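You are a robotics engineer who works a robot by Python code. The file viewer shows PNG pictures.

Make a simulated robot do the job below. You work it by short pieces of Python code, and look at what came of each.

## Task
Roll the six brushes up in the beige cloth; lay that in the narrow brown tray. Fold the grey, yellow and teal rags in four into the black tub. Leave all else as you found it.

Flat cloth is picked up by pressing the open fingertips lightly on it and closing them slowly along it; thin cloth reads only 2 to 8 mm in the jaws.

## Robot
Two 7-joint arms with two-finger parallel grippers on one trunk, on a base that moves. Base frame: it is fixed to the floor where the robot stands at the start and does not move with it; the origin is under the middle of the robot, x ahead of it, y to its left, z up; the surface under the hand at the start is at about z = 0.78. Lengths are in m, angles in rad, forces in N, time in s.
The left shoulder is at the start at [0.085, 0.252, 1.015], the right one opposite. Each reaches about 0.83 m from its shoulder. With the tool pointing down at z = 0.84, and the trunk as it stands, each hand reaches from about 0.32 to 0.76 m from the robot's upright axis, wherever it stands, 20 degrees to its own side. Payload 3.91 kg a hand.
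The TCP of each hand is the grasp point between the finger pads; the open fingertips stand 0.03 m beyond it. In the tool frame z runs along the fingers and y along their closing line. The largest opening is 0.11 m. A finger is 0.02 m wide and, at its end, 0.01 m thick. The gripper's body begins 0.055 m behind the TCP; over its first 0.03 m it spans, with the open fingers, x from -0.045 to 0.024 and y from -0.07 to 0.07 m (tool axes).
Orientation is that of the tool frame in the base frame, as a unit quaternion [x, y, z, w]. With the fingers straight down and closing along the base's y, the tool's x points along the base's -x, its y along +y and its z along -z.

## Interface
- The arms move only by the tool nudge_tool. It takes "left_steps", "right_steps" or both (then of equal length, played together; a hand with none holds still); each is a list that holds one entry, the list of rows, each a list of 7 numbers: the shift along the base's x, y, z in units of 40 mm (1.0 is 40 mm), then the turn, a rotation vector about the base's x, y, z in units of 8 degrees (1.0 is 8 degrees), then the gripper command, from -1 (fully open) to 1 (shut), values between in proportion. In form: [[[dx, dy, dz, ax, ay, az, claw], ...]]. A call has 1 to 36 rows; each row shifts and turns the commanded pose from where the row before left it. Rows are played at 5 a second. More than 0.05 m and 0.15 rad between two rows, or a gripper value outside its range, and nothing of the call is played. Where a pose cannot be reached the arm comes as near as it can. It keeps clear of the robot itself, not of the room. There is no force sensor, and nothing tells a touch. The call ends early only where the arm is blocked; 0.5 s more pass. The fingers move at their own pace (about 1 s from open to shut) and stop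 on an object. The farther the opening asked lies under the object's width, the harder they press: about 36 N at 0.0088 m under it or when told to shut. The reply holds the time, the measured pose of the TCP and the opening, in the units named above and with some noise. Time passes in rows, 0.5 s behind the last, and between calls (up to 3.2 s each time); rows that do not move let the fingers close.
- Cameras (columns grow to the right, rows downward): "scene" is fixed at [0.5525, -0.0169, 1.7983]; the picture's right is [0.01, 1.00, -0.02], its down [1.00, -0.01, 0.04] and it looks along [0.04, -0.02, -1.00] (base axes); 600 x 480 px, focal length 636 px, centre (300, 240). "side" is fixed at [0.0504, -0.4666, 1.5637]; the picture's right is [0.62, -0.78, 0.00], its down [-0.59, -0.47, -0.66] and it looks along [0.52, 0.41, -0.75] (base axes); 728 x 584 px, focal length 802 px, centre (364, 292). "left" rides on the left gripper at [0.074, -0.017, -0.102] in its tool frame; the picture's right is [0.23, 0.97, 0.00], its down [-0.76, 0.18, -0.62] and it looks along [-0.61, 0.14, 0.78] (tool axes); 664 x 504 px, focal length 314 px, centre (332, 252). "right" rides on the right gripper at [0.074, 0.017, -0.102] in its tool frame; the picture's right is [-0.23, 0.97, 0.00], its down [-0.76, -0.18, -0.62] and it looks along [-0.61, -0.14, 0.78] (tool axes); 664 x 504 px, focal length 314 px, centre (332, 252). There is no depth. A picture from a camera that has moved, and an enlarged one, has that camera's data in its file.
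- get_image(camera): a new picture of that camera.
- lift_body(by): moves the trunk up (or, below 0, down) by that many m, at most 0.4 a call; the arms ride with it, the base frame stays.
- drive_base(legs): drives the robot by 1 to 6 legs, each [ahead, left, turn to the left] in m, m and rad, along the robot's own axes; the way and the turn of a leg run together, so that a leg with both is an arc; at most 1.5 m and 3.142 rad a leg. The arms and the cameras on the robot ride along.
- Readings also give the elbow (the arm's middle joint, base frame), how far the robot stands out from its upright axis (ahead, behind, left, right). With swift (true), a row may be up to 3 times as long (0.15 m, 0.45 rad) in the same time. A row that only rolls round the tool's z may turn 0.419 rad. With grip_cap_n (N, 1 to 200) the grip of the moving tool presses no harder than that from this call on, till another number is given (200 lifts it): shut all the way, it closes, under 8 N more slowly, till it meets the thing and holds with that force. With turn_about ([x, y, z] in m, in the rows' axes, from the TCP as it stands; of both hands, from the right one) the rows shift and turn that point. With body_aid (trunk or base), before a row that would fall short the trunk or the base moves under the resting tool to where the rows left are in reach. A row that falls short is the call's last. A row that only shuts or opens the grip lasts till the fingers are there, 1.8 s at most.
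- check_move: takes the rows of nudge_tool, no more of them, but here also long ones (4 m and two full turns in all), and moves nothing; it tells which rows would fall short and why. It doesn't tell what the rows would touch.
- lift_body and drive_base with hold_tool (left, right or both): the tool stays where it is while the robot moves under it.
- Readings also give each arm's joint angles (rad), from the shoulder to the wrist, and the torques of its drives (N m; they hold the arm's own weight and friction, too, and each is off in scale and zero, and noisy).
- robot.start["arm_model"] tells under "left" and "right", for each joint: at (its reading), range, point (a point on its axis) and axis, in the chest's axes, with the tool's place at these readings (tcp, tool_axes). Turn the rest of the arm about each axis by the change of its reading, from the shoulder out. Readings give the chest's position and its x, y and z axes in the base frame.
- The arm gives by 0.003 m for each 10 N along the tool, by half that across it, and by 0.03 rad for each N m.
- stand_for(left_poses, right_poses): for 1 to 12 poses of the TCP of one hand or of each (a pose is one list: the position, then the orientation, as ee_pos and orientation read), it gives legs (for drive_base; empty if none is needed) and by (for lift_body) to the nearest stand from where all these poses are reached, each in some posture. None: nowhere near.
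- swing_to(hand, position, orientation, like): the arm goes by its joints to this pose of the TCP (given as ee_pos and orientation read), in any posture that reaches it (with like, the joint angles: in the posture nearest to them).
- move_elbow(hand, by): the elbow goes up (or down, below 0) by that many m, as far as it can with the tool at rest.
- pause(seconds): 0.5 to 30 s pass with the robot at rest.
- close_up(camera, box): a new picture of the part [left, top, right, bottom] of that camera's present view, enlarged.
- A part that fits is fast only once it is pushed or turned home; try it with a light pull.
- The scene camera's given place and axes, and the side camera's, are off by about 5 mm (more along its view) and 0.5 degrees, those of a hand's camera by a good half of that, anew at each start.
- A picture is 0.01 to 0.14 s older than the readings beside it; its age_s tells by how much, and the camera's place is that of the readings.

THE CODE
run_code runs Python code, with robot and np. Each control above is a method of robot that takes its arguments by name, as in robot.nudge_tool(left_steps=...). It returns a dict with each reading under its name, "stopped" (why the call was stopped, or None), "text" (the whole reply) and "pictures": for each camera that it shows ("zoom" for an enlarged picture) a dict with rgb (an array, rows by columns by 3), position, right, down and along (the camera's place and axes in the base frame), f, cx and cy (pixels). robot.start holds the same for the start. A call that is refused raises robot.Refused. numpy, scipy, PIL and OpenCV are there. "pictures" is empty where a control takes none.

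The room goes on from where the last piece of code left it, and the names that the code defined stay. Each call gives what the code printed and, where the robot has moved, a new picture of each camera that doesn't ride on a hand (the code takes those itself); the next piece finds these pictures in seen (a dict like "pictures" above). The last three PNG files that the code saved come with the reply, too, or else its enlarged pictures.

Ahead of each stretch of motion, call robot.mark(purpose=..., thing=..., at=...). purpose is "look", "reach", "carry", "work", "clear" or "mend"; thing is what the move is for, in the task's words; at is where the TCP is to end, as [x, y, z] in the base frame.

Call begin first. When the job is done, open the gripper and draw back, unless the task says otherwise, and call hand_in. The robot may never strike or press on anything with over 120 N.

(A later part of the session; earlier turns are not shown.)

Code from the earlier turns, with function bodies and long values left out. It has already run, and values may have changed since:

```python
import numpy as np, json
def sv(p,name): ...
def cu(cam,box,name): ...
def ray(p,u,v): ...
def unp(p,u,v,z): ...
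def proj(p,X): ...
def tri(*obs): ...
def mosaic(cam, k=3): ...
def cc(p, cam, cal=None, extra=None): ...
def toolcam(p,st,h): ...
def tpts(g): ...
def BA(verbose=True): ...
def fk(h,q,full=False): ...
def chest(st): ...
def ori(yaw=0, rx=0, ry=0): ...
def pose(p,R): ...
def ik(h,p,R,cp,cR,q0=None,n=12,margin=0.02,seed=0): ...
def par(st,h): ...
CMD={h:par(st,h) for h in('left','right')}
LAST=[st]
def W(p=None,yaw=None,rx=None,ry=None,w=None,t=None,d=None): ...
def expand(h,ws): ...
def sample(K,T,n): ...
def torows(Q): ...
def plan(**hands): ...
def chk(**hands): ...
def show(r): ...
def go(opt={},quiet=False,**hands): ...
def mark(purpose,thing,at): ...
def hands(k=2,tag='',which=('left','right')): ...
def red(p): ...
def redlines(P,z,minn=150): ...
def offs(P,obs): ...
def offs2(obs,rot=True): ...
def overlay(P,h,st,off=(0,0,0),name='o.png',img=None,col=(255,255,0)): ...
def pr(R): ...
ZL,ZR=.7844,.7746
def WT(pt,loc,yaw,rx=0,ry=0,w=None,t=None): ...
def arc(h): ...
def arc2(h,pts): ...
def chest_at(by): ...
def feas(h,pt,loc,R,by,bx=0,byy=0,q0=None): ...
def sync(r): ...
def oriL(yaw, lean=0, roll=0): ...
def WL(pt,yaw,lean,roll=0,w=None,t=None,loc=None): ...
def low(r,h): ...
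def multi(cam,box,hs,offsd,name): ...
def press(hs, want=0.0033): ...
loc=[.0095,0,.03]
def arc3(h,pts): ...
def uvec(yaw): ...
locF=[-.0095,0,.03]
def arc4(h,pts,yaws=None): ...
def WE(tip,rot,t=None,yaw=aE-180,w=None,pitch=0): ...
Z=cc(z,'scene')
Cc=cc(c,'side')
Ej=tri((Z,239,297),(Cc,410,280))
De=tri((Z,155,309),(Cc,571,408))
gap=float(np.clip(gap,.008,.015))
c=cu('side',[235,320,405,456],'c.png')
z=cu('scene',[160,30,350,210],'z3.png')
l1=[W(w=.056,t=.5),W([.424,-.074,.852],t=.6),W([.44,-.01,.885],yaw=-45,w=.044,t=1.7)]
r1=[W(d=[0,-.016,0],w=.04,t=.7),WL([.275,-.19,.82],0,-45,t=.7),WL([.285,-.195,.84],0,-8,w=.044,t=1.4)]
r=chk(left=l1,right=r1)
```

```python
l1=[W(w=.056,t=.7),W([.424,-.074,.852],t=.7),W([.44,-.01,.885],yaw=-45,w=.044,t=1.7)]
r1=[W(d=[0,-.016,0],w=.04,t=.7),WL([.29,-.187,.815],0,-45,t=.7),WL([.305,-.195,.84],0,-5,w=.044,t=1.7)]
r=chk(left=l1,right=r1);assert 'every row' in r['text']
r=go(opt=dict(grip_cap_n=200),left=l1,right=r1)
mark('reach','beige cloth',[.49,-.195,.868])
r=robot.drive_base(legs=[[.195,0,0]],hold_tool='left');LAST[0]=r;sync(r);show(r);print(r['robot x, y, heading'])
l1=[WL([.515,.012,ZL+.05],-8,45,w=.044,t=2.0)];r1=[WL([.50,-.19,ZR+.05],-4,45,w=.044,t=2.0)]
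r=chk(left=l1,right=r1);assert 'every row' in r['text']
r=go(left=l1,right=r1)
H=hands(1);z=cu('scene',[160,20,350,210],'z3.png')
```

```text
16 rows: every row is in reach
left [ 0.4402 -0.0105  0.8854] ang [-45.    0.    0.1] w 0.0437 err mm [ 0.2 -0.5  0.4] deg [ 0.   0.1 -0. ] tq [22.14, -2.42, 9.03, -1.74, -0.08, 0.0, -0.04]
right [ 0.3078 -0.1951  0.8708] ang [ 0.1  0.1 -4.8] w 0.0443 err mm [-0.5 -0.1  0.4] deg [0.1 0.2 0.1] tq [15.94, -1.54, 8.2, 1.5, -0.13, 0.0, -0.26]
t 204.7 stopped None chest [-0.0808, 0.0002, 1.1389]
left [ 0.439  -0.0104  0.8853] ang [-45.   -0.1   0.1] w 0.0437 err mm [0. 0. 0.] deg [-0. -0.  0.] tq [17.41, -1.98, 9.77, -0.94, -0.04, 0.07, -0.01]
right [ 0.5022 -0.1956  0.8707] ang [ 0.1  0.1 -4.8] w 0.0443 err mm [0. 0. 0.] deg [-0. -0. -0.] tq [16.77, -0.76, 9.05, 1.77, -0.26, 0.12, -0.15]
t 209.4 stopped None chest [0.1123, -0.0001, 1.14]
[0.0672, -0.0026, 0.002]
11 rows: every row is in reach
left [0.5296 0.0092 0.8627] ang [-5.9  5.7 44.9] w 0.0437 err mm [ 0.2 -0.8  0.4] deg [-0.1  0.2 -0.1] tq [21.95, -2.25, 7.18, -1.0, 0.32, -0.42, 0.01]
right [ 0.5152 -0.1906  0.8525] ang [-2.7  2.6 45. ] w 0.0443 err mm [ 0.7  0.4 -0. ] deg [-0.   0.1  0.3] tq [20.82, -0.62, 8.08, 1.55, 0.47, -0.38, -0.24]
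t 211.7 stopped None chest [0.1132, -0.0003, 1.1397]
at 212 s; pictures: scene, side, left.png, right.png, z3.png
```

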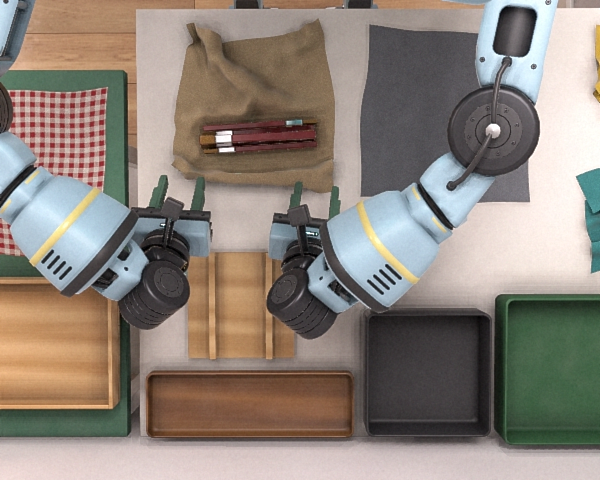

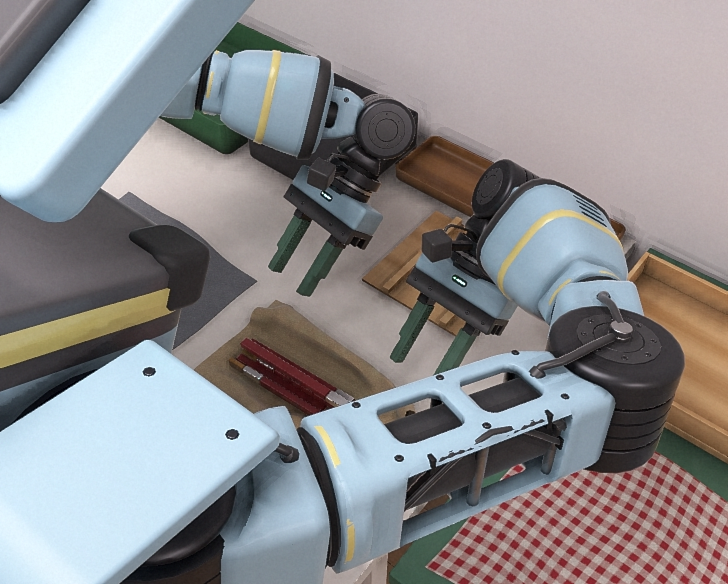

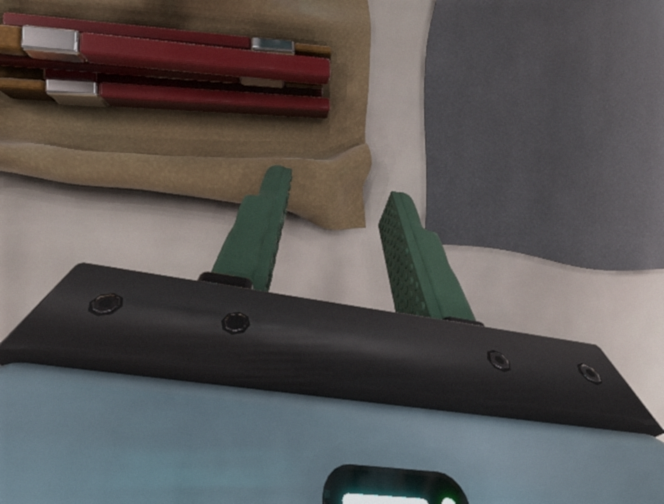

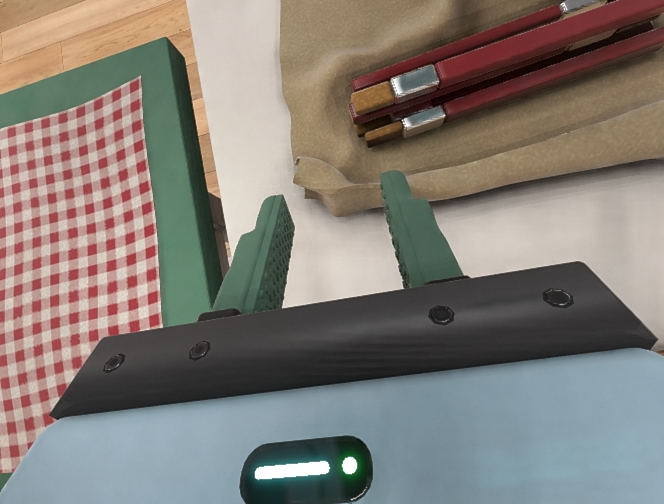

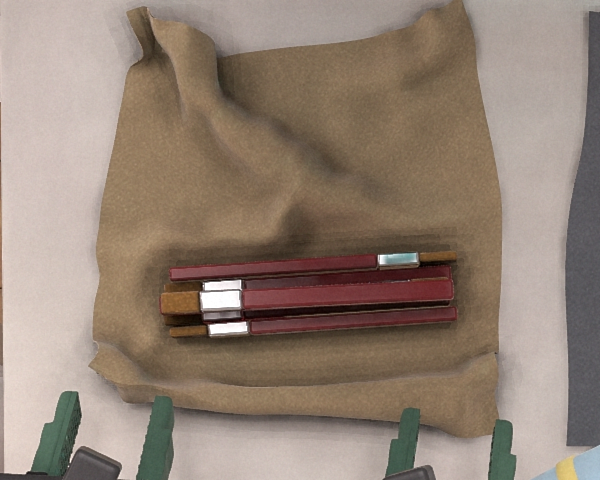

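```python
a=cu('left',[250,120,400,250],'a.png');b=cu('right',[270,125,430,245],'b.png');c=cu('right',[400,100,664,230],'c.png')
```

```text
at 212 s; pictures: a.png, b.png, c.png
```

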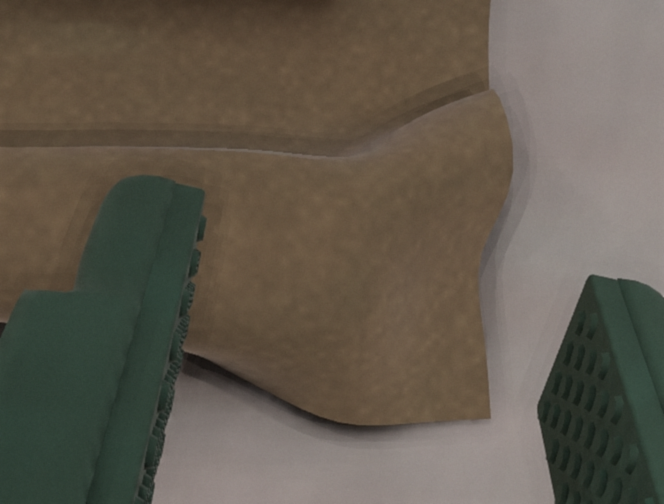

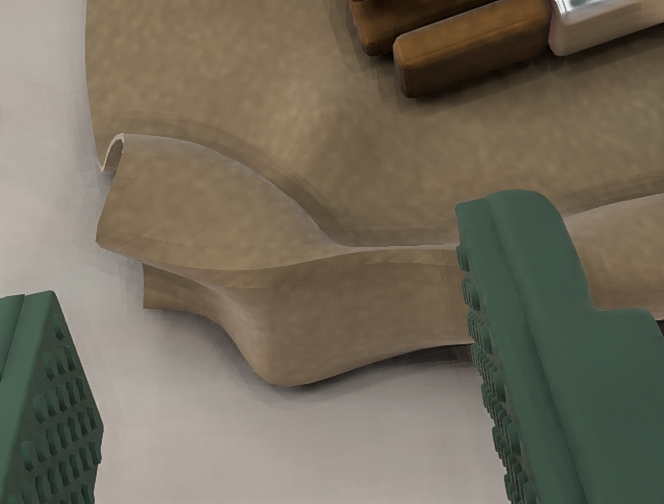

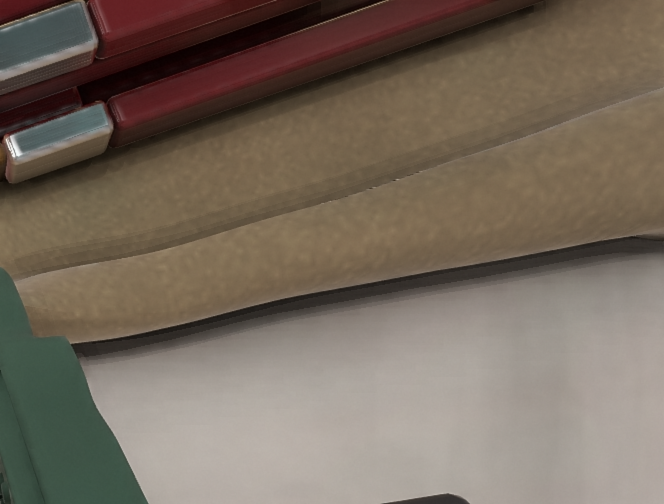

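```python
A_=cc(a,'left');B_=cc(b,'right');PR=cc(H['right'],'right');PL=cc(H['left'],'left')
print('L',unp(A_,490,418,ZL+.002),unp(A_,360,425,ZL+.006),unp(A_,190,352,ZL+.008),unp(PL,220,197,ZL+.008))
print('R',unp(B_,143,308,ZR+.002),unp(B_,97,243,ZR+.012),unp(B_,285,386,ZR+.008),unp(B_,465,345,ZR+.008),unp(PR,440,200,ZR+.008))
print('bundle far R',unp(B_,410,97,ZR+.002),'far L',unp(PL,327,117,ZL+.002))
```

```text
L [0.5112 0.0402 0.7864] [0.5141 0.0177 0.7904] [ 0.5043 -0.0096  0.7924] [ 0.4985 -0.0494  0.7924]
R [ 0.4697 -0.2132  0.7766] [ 0.4609 -0.2162  0.7866] [ 0.4897 -0.1932  0.7826] [ 0.4907 -0.1653  0.7826] [ 0.4955 -0.1306  0.7826]
bundle far R [ 0.4479 -0.1635  0.7766] far L [0.4391 0.0133 0.7864]
at 212 s; pictures: none, as the robot has not moved
```

```python
def pinch2(spec,want=.0038,tclose=2.2,keep=.89):
    # spec: hand -> (yaw, side) ; side +1 moves the hand along +closing axis while it shuts
    r=LAST[0];ws={}
    for h,(yaw,sg) in spec.items():
        dz=want-(r[h+'_ee_pos'][2]-CMD[h][2]);assert abs(dz)<.003,(h,dz)
        w=CMD[h][6];u=uvec(yaw)*sg*w/2*keep
        ws[h]=[W(d=u*.08-[0,0,dz],w=w*.92,t=.3),W(d=u*.92,w=0,t=tclose-.2),W(t=.2)]
    rr=chk(**ws);assert 'every row' in rr['text']
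    return go(**ws)
def wrists(r=None):
    P={h:CMD[h][:3]-ori(*CMD[h][3:6]).apply([0,0,.19]) for h in CMD};return np.linalg.norm(P['left']-P['right'])
r1=[WL([.485,-.1875,ZR+.016],-18,46,t=.9),WL([.4755,-.1845,.7738],-18,46,t=.9)]
l1=[WL([.508,.0112,ZL+.016],-9,46,t=.9),WL([.5005,.0125,.7823],-9,46,t=.9)]
r=chk(left=l1,right=r1);assert 'every row' in r['text']
mark('reach','beige cloth',r1[-1]['p'])
r=go(left=l1,right=r1);print('wrists',wrists())
a=cu('left',[230,90,440,260],'a.png');b=cu('right',[230,90,440,260],'b.png')
```

```text
9 rows: every row is in reach
left [0.5168 0.0099 0.8136] ang [-6.8  6.  45.7] w 0.0437 err mm [ 1.5 -0.3  3.6] deg [-0.7  0.1 -0. ] tq [16.76, -2.61, 5.0, -0.75, -0.64, 0.25, 0.13]
right [ 0.4916 -0.1876  0.8039] ang [-12.5  12.8  44.9] w 0.0459 err mm [1.9 1.5 2.4] deg [0.1 0.3 0.2] tq [16.29, 0.27, 4.7, 1.88, -0.22, -0.46, -0.31]
t 214.1 stopped None chest [0.1129, 0.0002, 1.1392]
wrists 0.22241289160242744
at 214 s; pictures: scene, side, a.png, b.png
```

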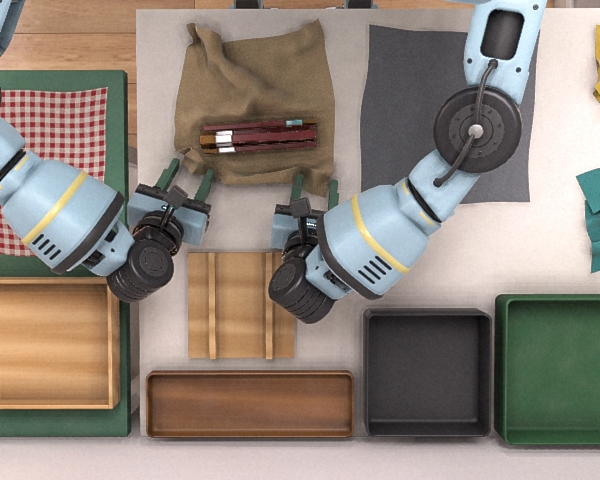

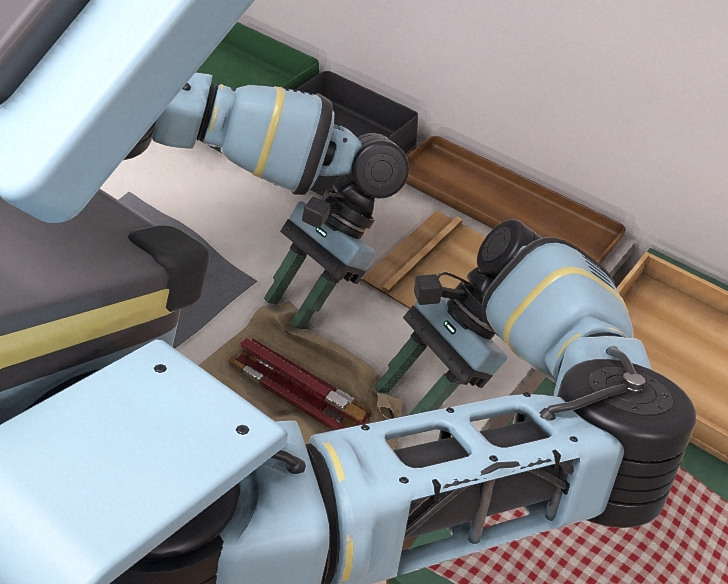

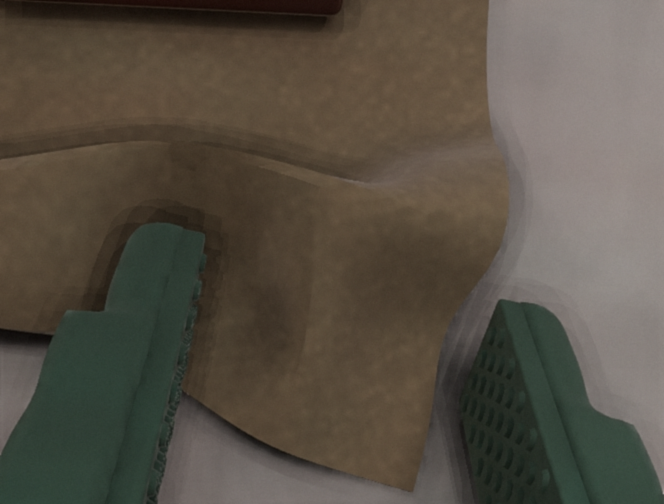

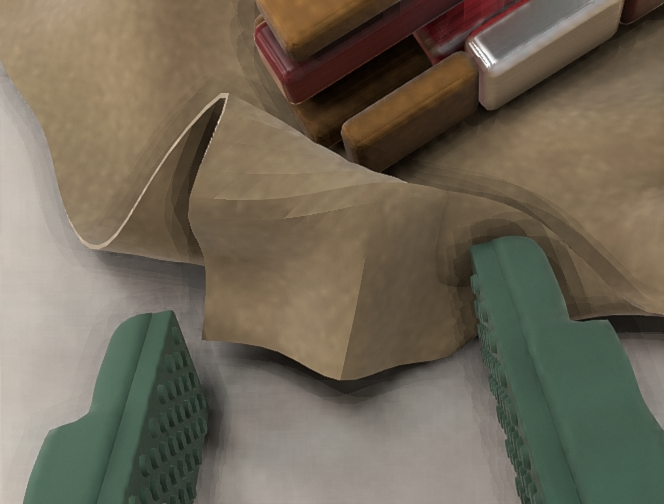

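```python
r=pinch2({'left':(-9,-1),'right':(-18,1)},want=.0034,keep=.95)
a=cu('left',[230,60,440,230],'a.png');b=cu('right',[230,60,440,230],'b.png');z=cu('scene',[160,20,350,210],'z3.png')
```

```text
13 rows: every row is in reach
left [ 0.5131 -0.0105  0.8135] ang [-6.4  6.5 46.1] w 0.0019 err mm [ 1.1 -0.   3.3] deg [-0.1  0.4 -0.1] tq [18.17, -4.14, 5.83, -0.87, -0.16, 0.63, 0.01]
right [ 0.4975 -0.1714  0.8034] ang [-13.   12.4  44.9] w 0.0019 err mm [ 1.3 -2.1  2.9] deg [-0.5  0.4  0.1] tq [17.04, -2.81, 7.74, 2.32, 0.46, 1.6, -0.23]
t 217.5 stopped None chest [0.1125, -0.0004, 1.1392]
at 218 s; pictures: scene, side, a.png, b.png, z3.png
```

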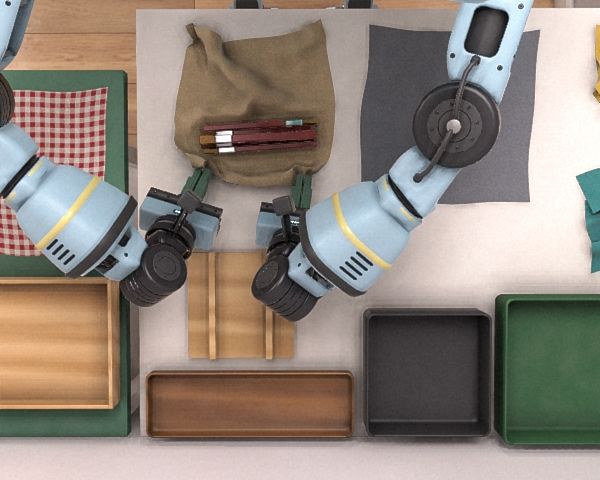

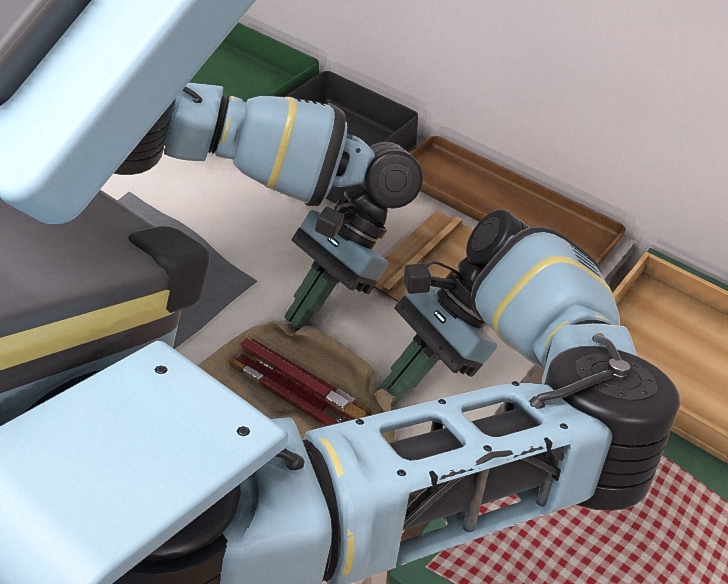

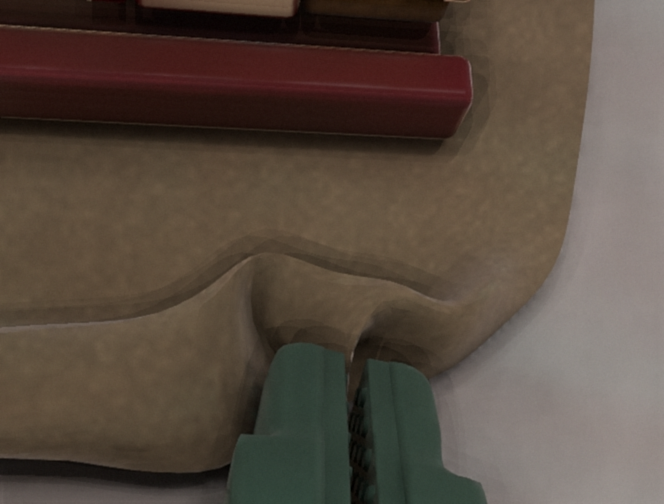

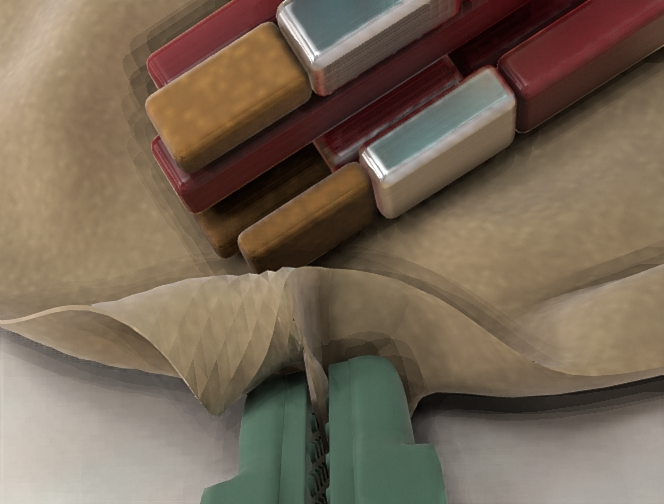

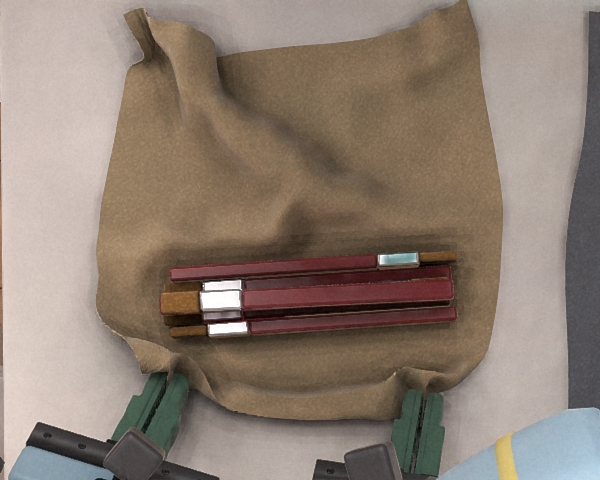

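```python
r1=[WL([.492,-.168,.792],-10,43,t=.6,loc=locF),WL([.517,-.167,.80],0,38,t=.9,loc=locF)]
l1=[WL([.503,-.004,.799],-5,43,t=.6,loc=locF),WL([.518,.002,.807],0,38,t=.9,loc=locF)]
r=chk(left=l1,right=r1);assert 'every row' in r['text']
mark('work','beige cloth',r1[-1]['p'])
r=go(left=l1,right=r1)
H=hands(1);z=cu('scene',[160,20,350,210],'z3.png')
```

```text
8 rows: every row is in reach
left [0.5291 0.0024 0.8366] ang [ 0.1 -0.  37.9] w 0.0019 err mm [0.1 0.4 0.1] deg [ 0.  -0.1  0.1] tq [22.2, -2.52, 8.59, -1.01, 0.39, -0.22, 0.04]
right [ 0.5281 -0.1666  0.8293] ang [-0.  -0.1 37.9] w 0.0019 err mm [ 0.1  0.4 -0.2] deg [-0.1 -0.1  0. ] tq [21.32, -0.37, 8.26, 1.29, 0.32, -0.24, -0.29]
t 219.4 stopped None chest [0.1131, -0.0, 1.139]
at 219 s; pictures: scene, side, left.png, right.png, z3.png
```

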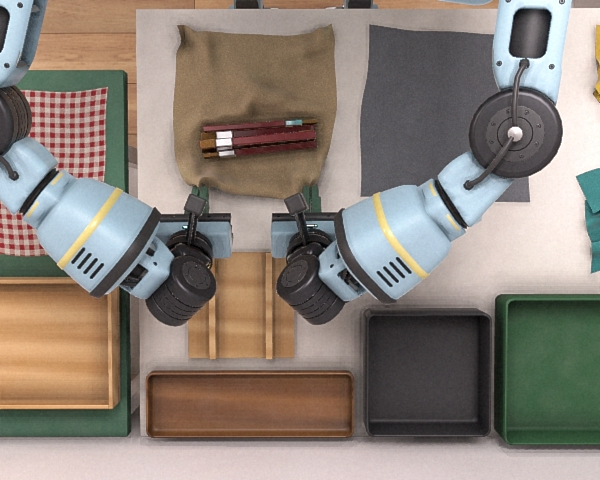

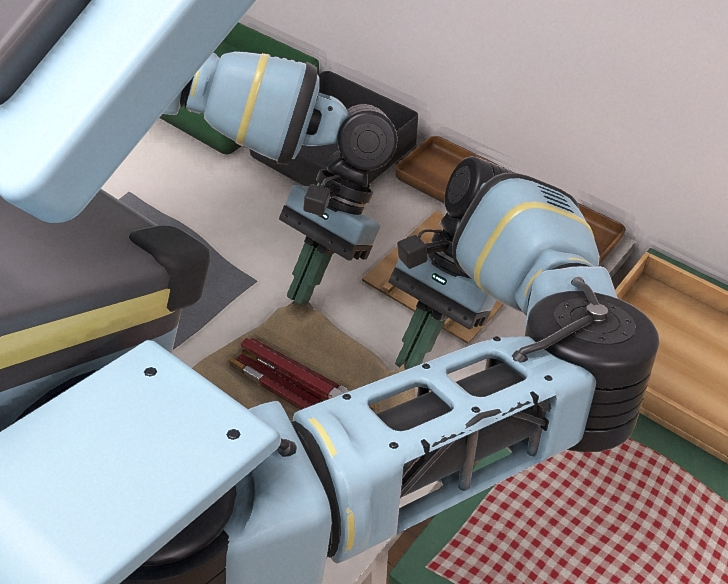

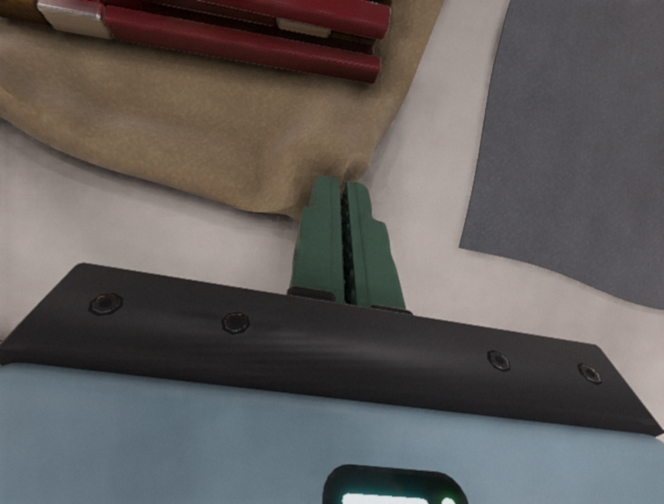

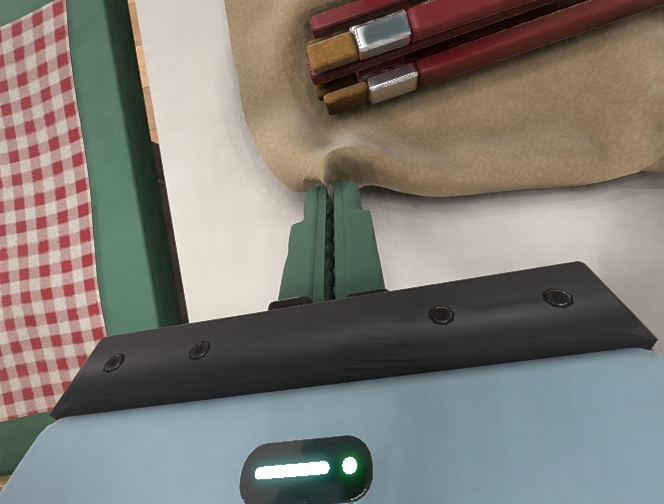

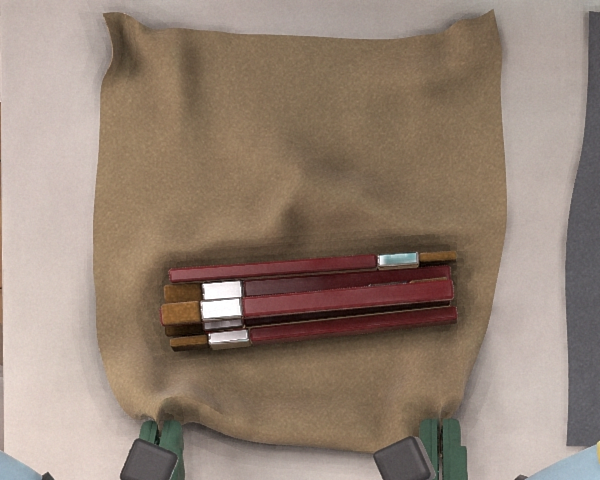

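```python
def seq(h,pts,y,yaw,loc):
    zt=.783 if h=='left' else .776
    return [WL([x,y,zt+dz],yaw,ln,t=t,loc=loc) for x,dz,ln,t in pts]
r1=seq('right',[(.504,.040,26,.6),(.483,.053,10,.6),(.464,.057,-6,.7)],-.167,2,locF)
l1=seq('left',[(.501,.05,26,.6),(.473,.068,10,.6),(.447,.073,-6,.7)],.003,2,locF)
r=chk(left=l1,right=r1);assert 'every row' in r['text']
mark('work','beige cloth',r1[-1]['p'])
r=go(left=l1,right=r1,quiet=True)
r=robot.drive_base(legs=[[-.195,0,0]],hold_tool='both');LAST[0]=r;show(r);print(r['robot x, y, heading']);sync(r)
assert not r['stopped']
r1=seq('right',[(.448,.056,-24,.7),(.436,.052,-43,.7),(.427,.046,-60,.8)],-.167,3,locF)
l1=seq('left',[(.425,.067,-24,.7),(.407,.054,-43,.7),(.395,.038,-60,.8)],.003,3,locF)
r=chk(left=l1,right=r1);assert 'every row' in r['text']
mark('work','beige cloth',r1[-1]['p'])
r=go(left=l1,right=r1)
H=hands(1);z=cu('scene',[160,20,350,210],'z3.png')
```

```text
10 rows: every row is in reach
left [0.4375 0.0026 0.8853] ang [ 2.1 -0.1 -6.1] w 0.0019 err mm [3.1 0.  0.5] deg [-0.3 -0.1  0. ] tq [22.32, -1.7, 9.1, -2.38, -0.24, 0.14, 0.08]
right [ 0.455  -0.1671  0.8618] ang [ 2.  -0.1 -5.8] w 0.0019 err mm [ 3.6  0.3 -0. ] deg [-0.3  0.1 -0.1] tq [20.63, -1.38, 9.39, 0.51, -0.14, 0.05, -0.26]
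t 226.6 stopped None chest [-0.0794, -0.0001, 1.1402]
[-0.1239, -0.0003, 0.003]
11 rows: every row is in reach
left [0.3646 0.0013 0.8284] ang [  1.4   2.6 -60. ] w 0.0019 err mm [ 0.3 -0.1  0.6] deg [ 0.1  0.  -0. ] tq [17.65, -2.66, 7.93, -0.02, -0.69, -0.58, 0.06]
right [ 0.3968 -0.1692  0.8292] ang [  1.6   2.8 -59.9] w 0.0019 err mm [ 0.5 -0.6  0.4] deg [0.  0.1 0.2] tq [15.69, -0.17, 7.8, 3.81, -0.85, -0.16, -0.22]
t 229.1 stopped None chest [-0.0793, 0.0002, 1.141]
at 229 s; pictures: scene, side, left.png, right.png, z3.png
```

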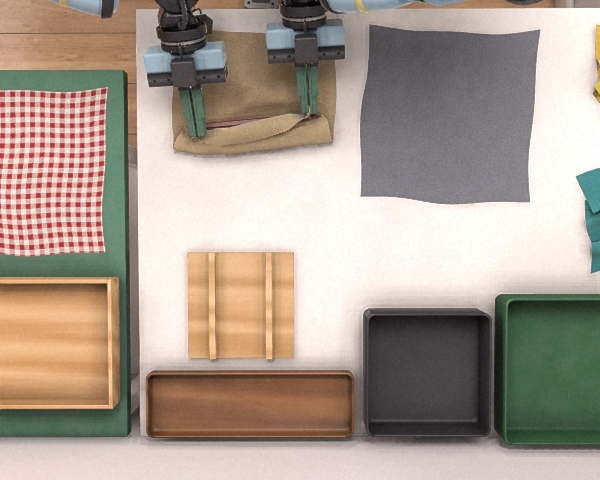

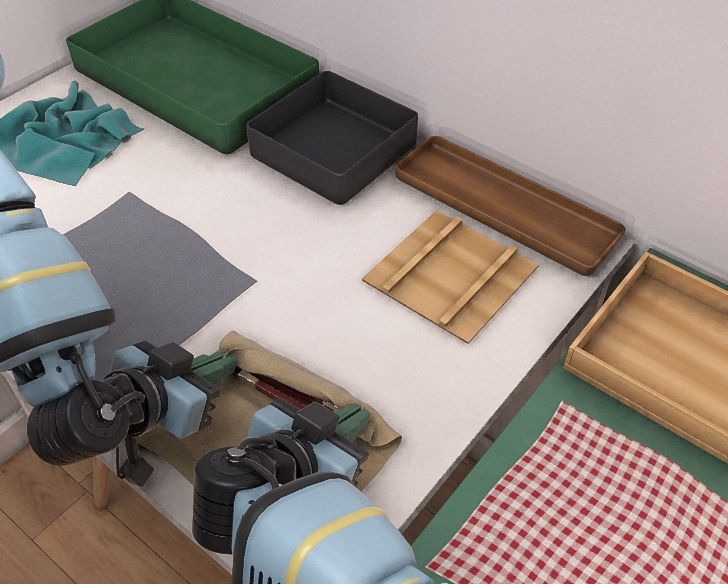

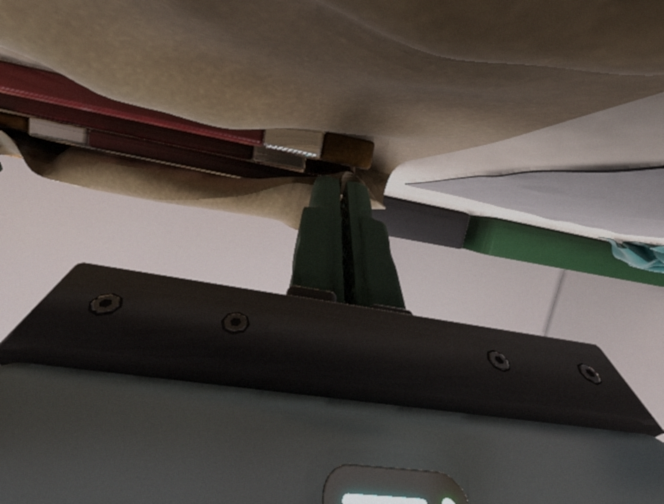

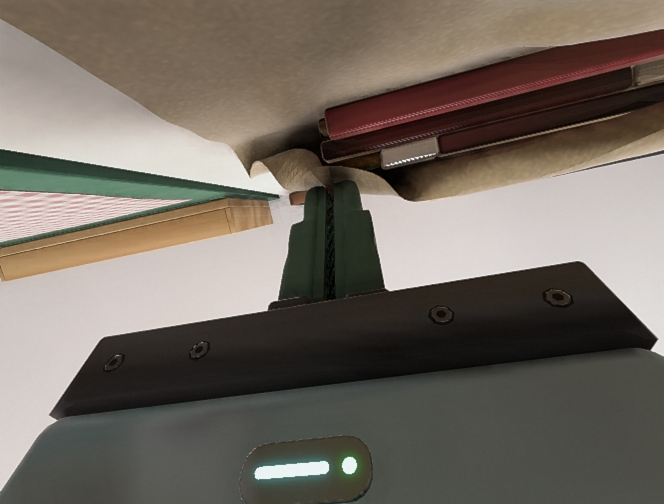

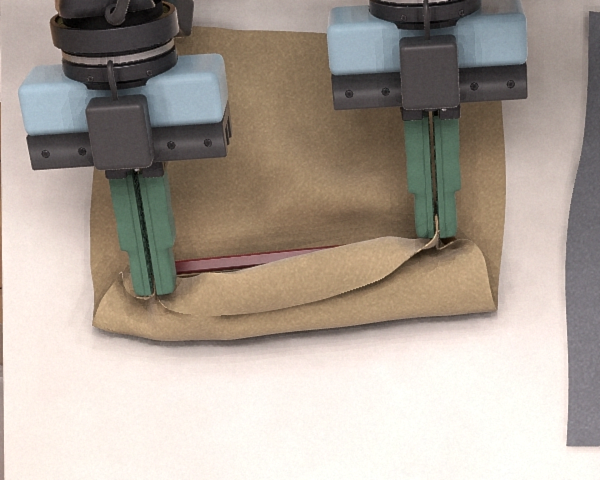

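```python
r1=[W(d=[-.008,-.008,.002],t=.6),W(d=[-.016,0,-.006],t=.8)]
l1=[W(d=[-.002,.008,.004],t=.6),W(d=[-.008,0,-.004],t=.8)]
r=chk(left=l1,right=r1);assert 'every row' in r['text']
mark('work','beige cloth',CMD['right'][:3]+[-.024,-.008,-.004])
r=go(left=l1,right=r1)
H=hands(1);z=cu('scene',[160,20,350,210],'z3.png')
```

```text
7 rows: every row is in reach
left [0.3542 0.0091 0.8276] ang [  1.3   2.6 -59.7] w 0.0019 err mm [-0.1 -0.3 -0.2] deg [ 0.2  0.3 -0.1] tq [16.96, -2.71, 7.89, 0.05, -0.7, -0.58, 0.04]
right [ 0.3721 -0.1773  0.8251] ang [  1.6   2.8 -59.7] w 0.0019 err mm [-0.2 -0.7  0.3] deg [0.  0.3 0.2] tq [14.57, 0.11, 7.72, 3.66, -0.99, -0.28, -0.28]
t 230.9 stopped None chest [-0.0793, 0.0001, 1.1405]
at 232 s; pictures: scene, side, left.png, right.png, z3.png
```

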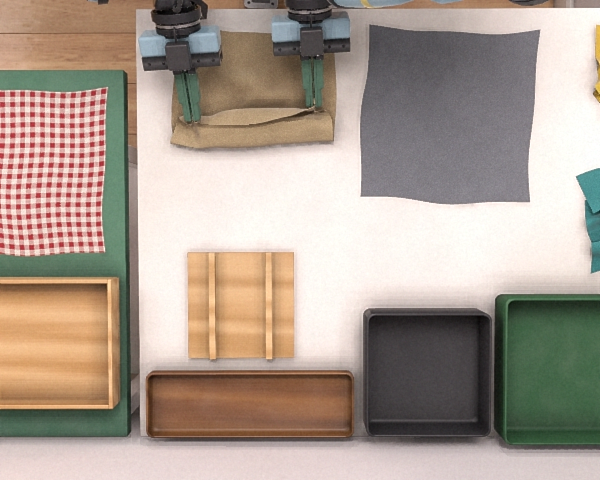

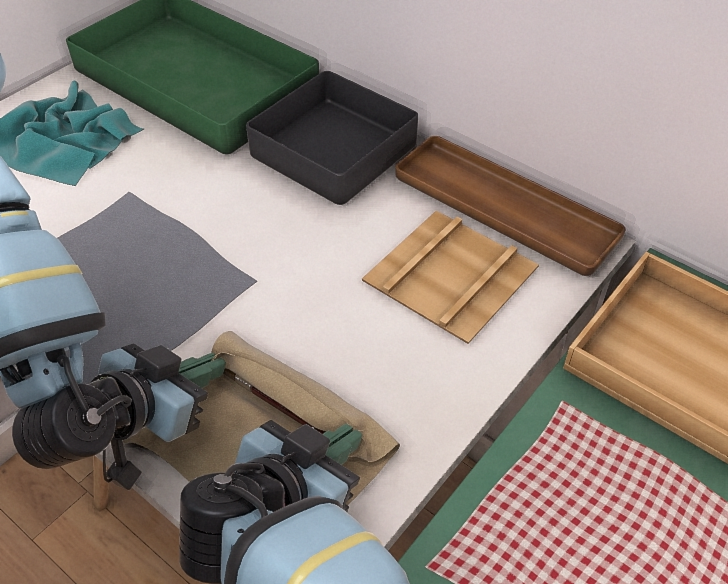

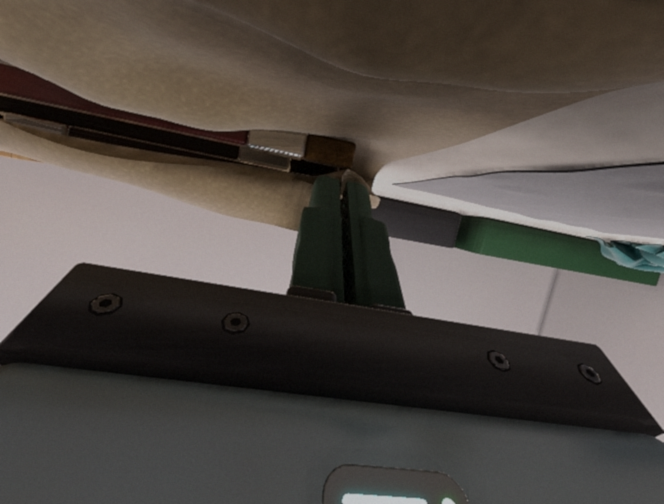

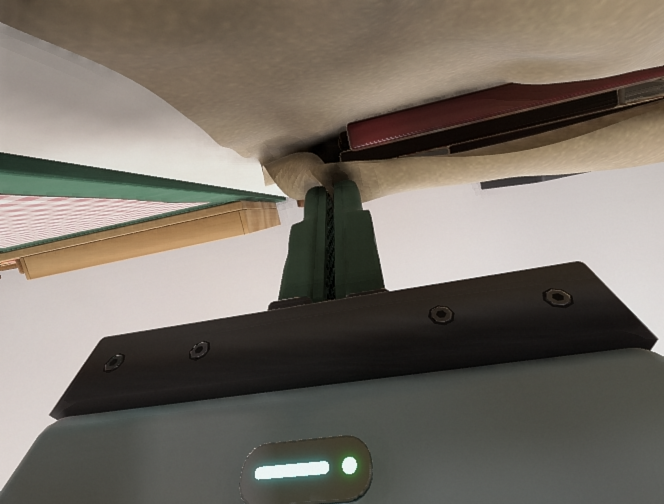

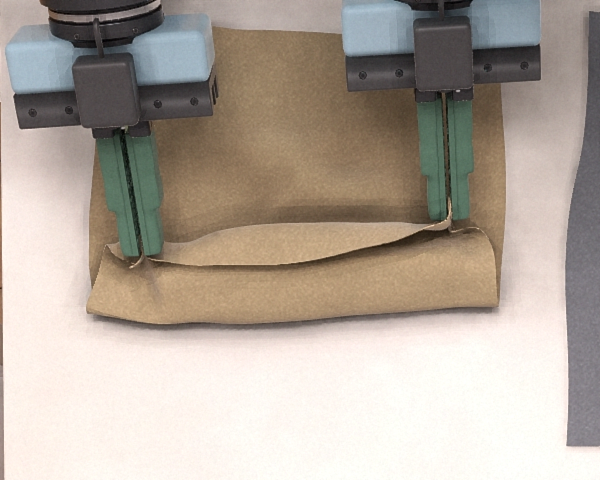

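```python
Ps=cc(cu('scene',[170,110,370,270],'a.png'),'scene')
Pd=cc(cu('side',[230,230,530,470],'b.png'),'side')
p=robot.get_image(camera='scene')['pictures']['scene'];sv(p,'c.png')
```

```text
at 232 s; pictures: a.png, b.png, c.png
```

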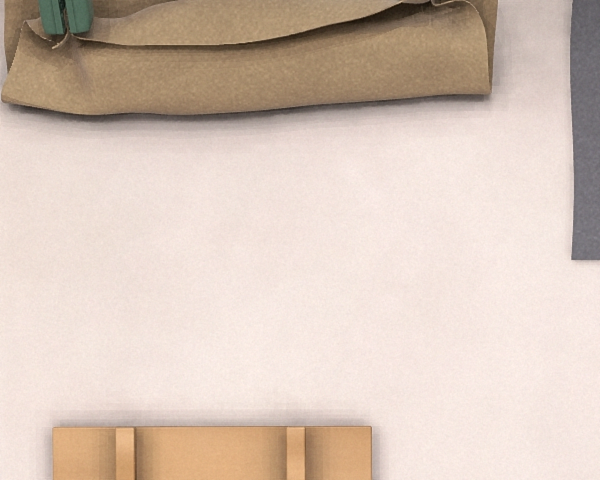

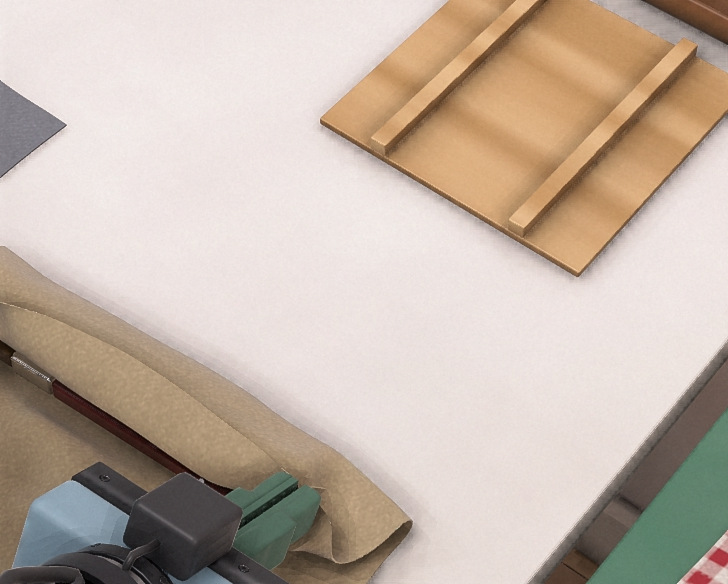

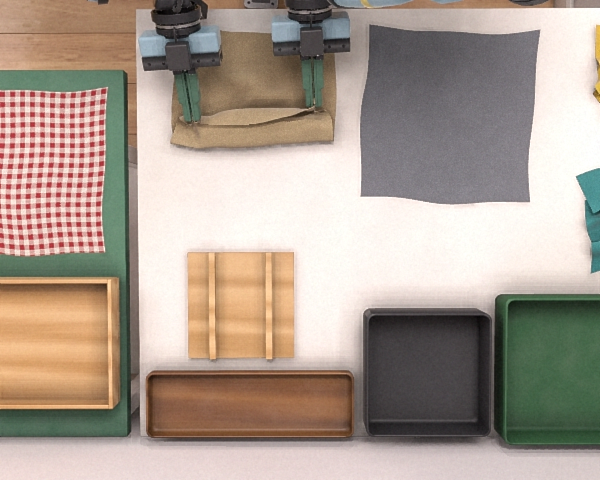

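```python
Pd=cc(cu('side',[120,290,440,546],'b.png'),'side')
H=hands(2,'_a')
r=LAST[0];show(r)
```

```text
left [0.3542 0.0091 0.8276] ang [  1.3   2.6 -59.7] w 0.0019 err mm [-0.1 -0.3 -0.2] deg [ 0.2  0.3 -0.1] tq [16.96, -2.71, 7.89, 0.05, -0.7, -0.58, 0.04]
right [ 0.3721 -0.1773  0.8251] ang [  1.6   2.8 -59.7] w 0.0019 err mm [-0.2 -0.7  0.3] deg [0.  0.3 0.2] tq [14.57, 0.11, 7.72, 3.66, -0.99, -0.28, -0.28]
t 230.9 stopped None chest [-0.0793, 0.0001, 1.1405]
at 232 s; pictures: b.png, left_a.png, right_a.png
```

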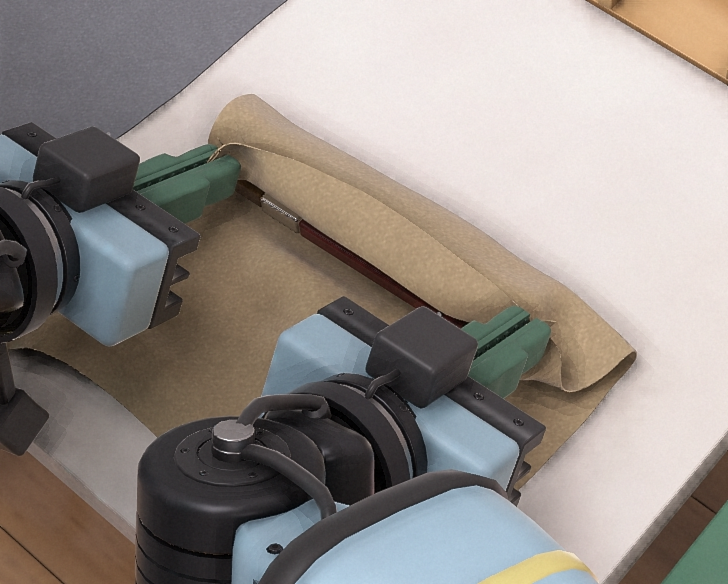

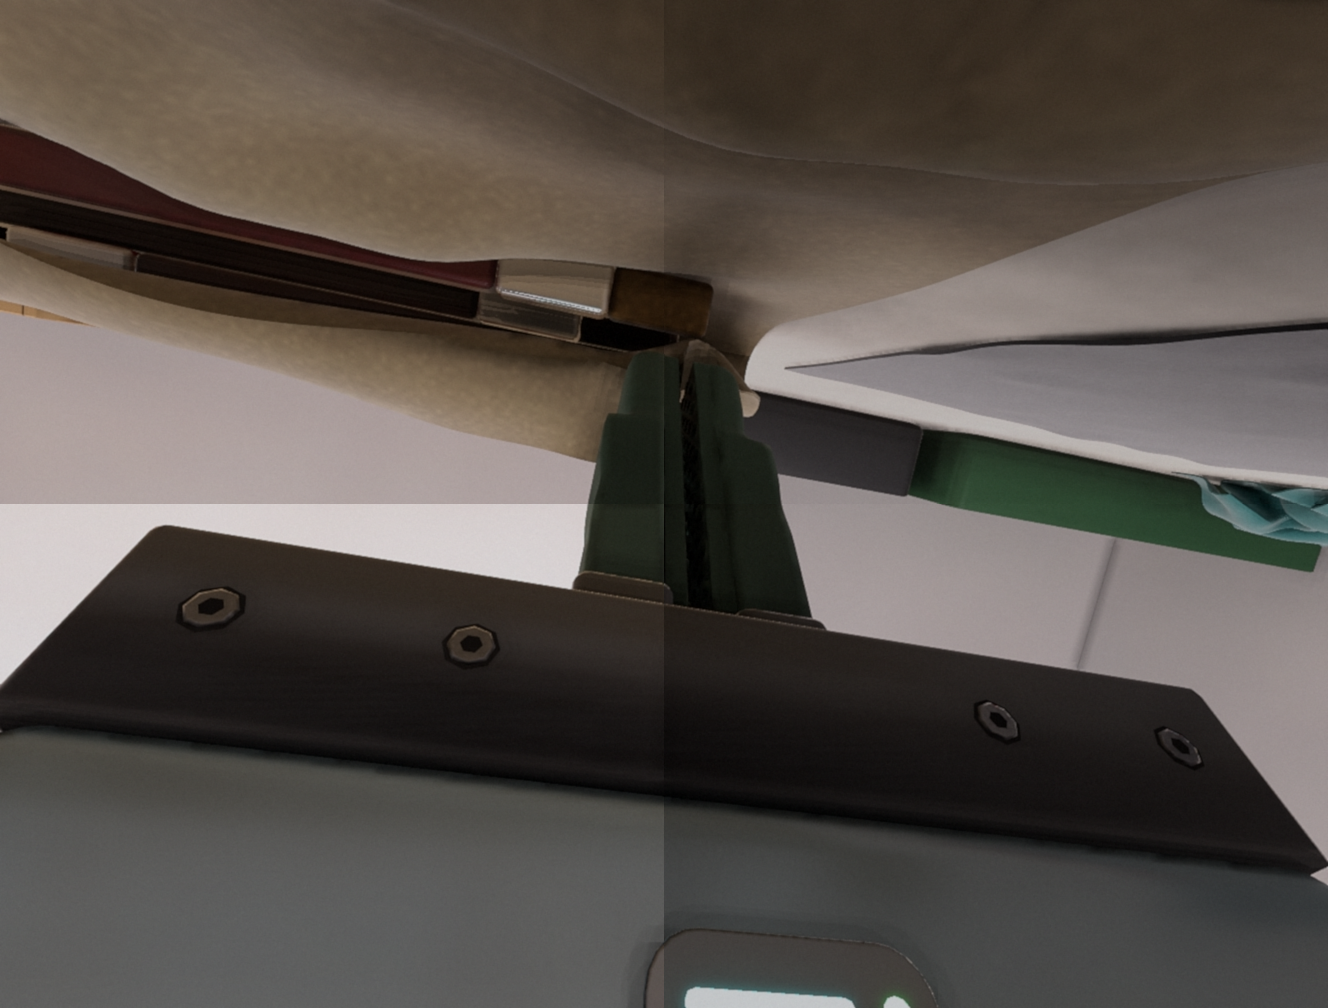

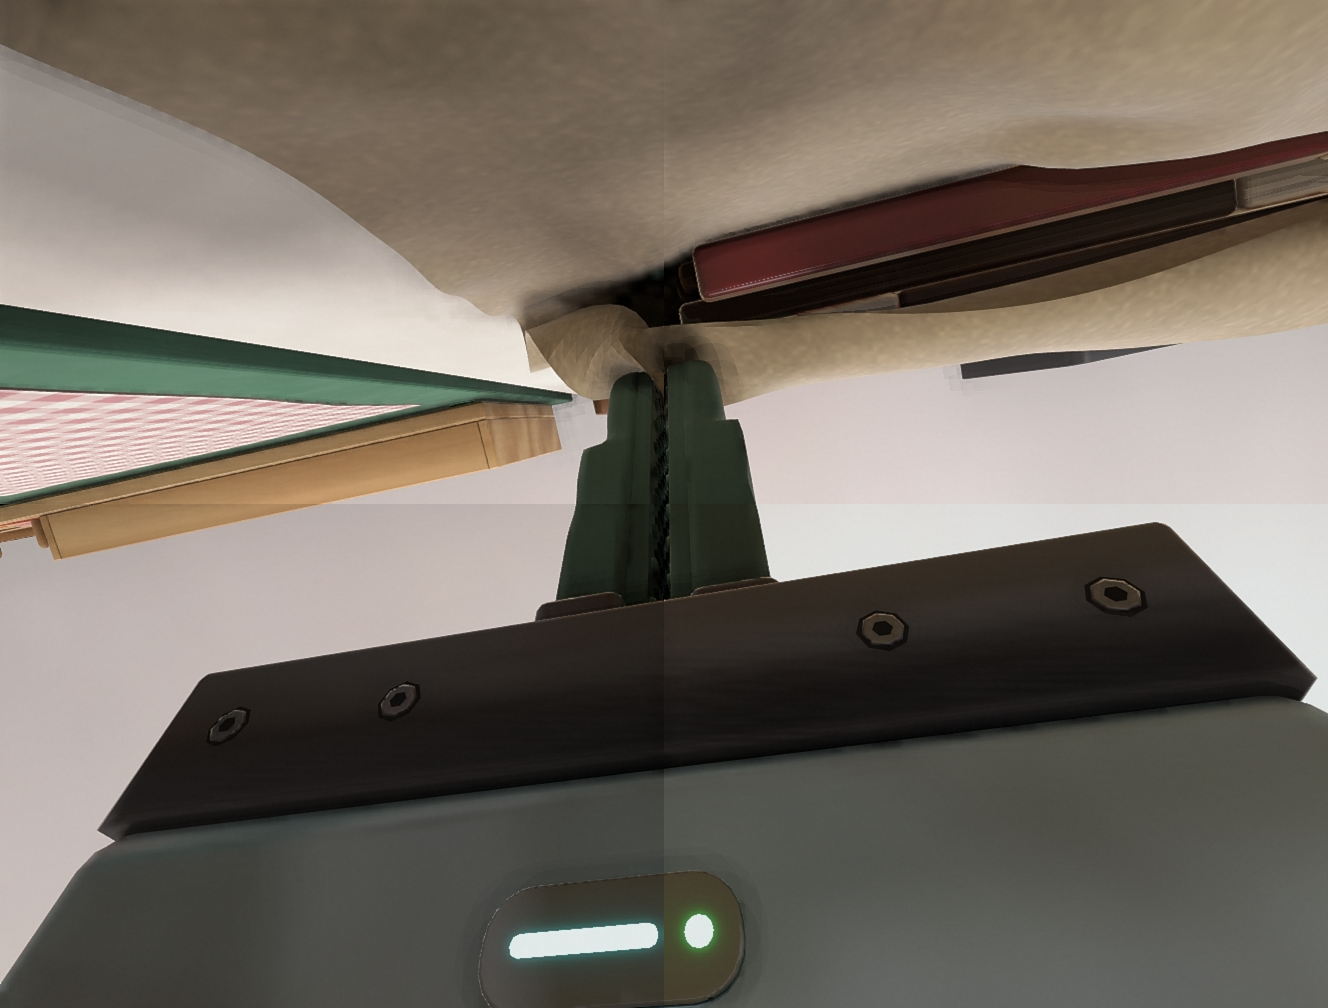

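```python
def cpt(h,loc_=None):
    return CMD[h][:3]+ori(*CMD[h][3:6]).apply(loc if loc_ is None else loc_)
print(cpt('left'),cpt('right'))
def rel(h):
    sg=1 if h=='left' else -1;c=cpt(h);zt=.785 if h=='left' else .7775
    yy=.017 if h=='left' else -.177
    return [WL([c[0]-.004,c[1],zt+.014],3,-56,t=.7,loc=loc),
            WL([c[0]-.005,c[1]+sg*.011,zt+.014],3,-56,w=.03,t=.9,loc=loc),
            WL([c[0]-.03,c[1]+sg*.011,zt+.035],2,-58,w=.04,t=.6,loc=loc),
            WL([.262,yy,zt+.045],0,-60,w=.044,t=1.0,loc=loc)]
wl,wr=rel('left'),rel('right')
rr=chk(left=wl,right=wr)
```

```text
[0.3755 0.0105 0.8045] [ 0.3935 -0.1755  0.8015]
16 rows: right hand would fall short: row 15, 16 (row 15: joint 4 at its end (1 is at the shoulder); short by 0.009 m and 0.0 rad; the last pose is in reach with the trunk moved by 0.05 m; with body_aid the robot looks for a place from which the rows are in reach)
at 232 s; pictures: scene, side
```

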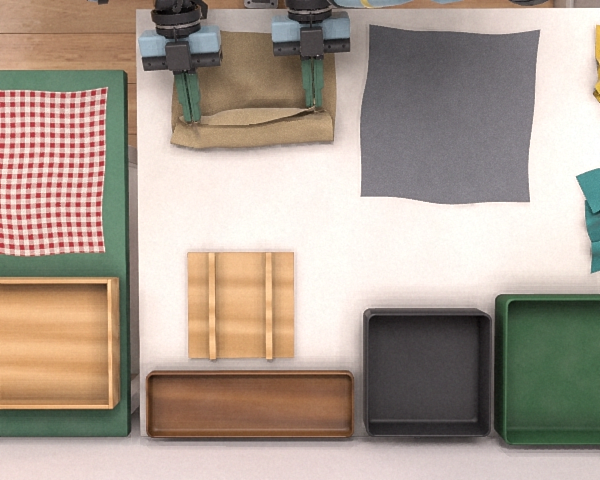

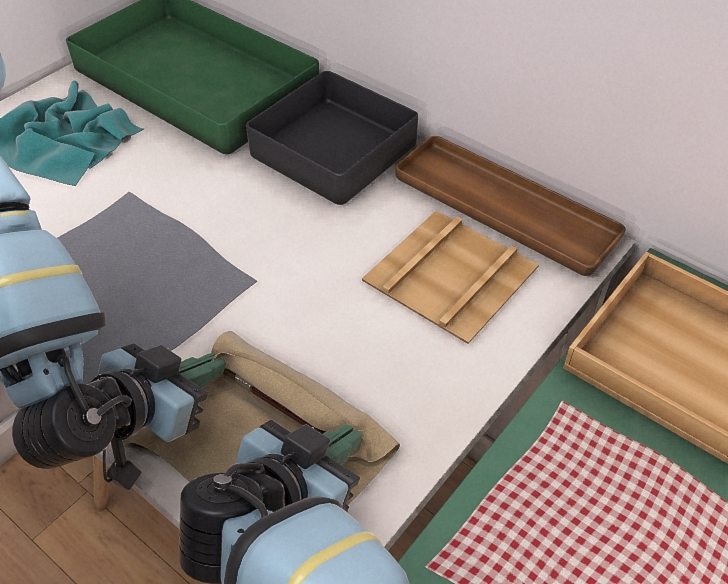

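```python
def tail(h,dx):
    yy=.017 if h=='left' else -.177;y2=-.003 if h=='left' else -.157;zt=.785 if h=='left' else .7775
    out=[WL([.262+dx,yy,zt+.03],0,-60,t=1,loc=loc),WL([.26+dx,yy,zt-.003],0,-60,t=.4,loc=loc),WL([.26+dx,y2,zt-.003],0,-60,t=.4,loc=loc)]
    for x,dz,ln in[(.268,.035,-55),(.29,.075,-42),(.33,.11,-25),(.375,.125,-5),(.40,.128,10)]:
        out.append(WL([x+dx,y2,zt+dz],0,ln,t=.6,loc=loc))
    return out
for dx in(0,.02,.04,.06):
    print(dx);rr=chk(left=tail('left',dx),right=tail('right',dx))
```

```text
0
24 rows: right hand would fall short: row 13, 14 (row 13: joint 4 at its end (1 is at the shoulder); short by 0.009 m and 0.035 rad; another posture of the arm reaches the last pose; with body_aid the robot looks for a place from which the rows are in reach)
0.02
24 rows: every row is in reach
0.04
24 rows: every row is in reach
0.06
24 rows: every row is in reach
at 232 s; pictures: scene, side
```

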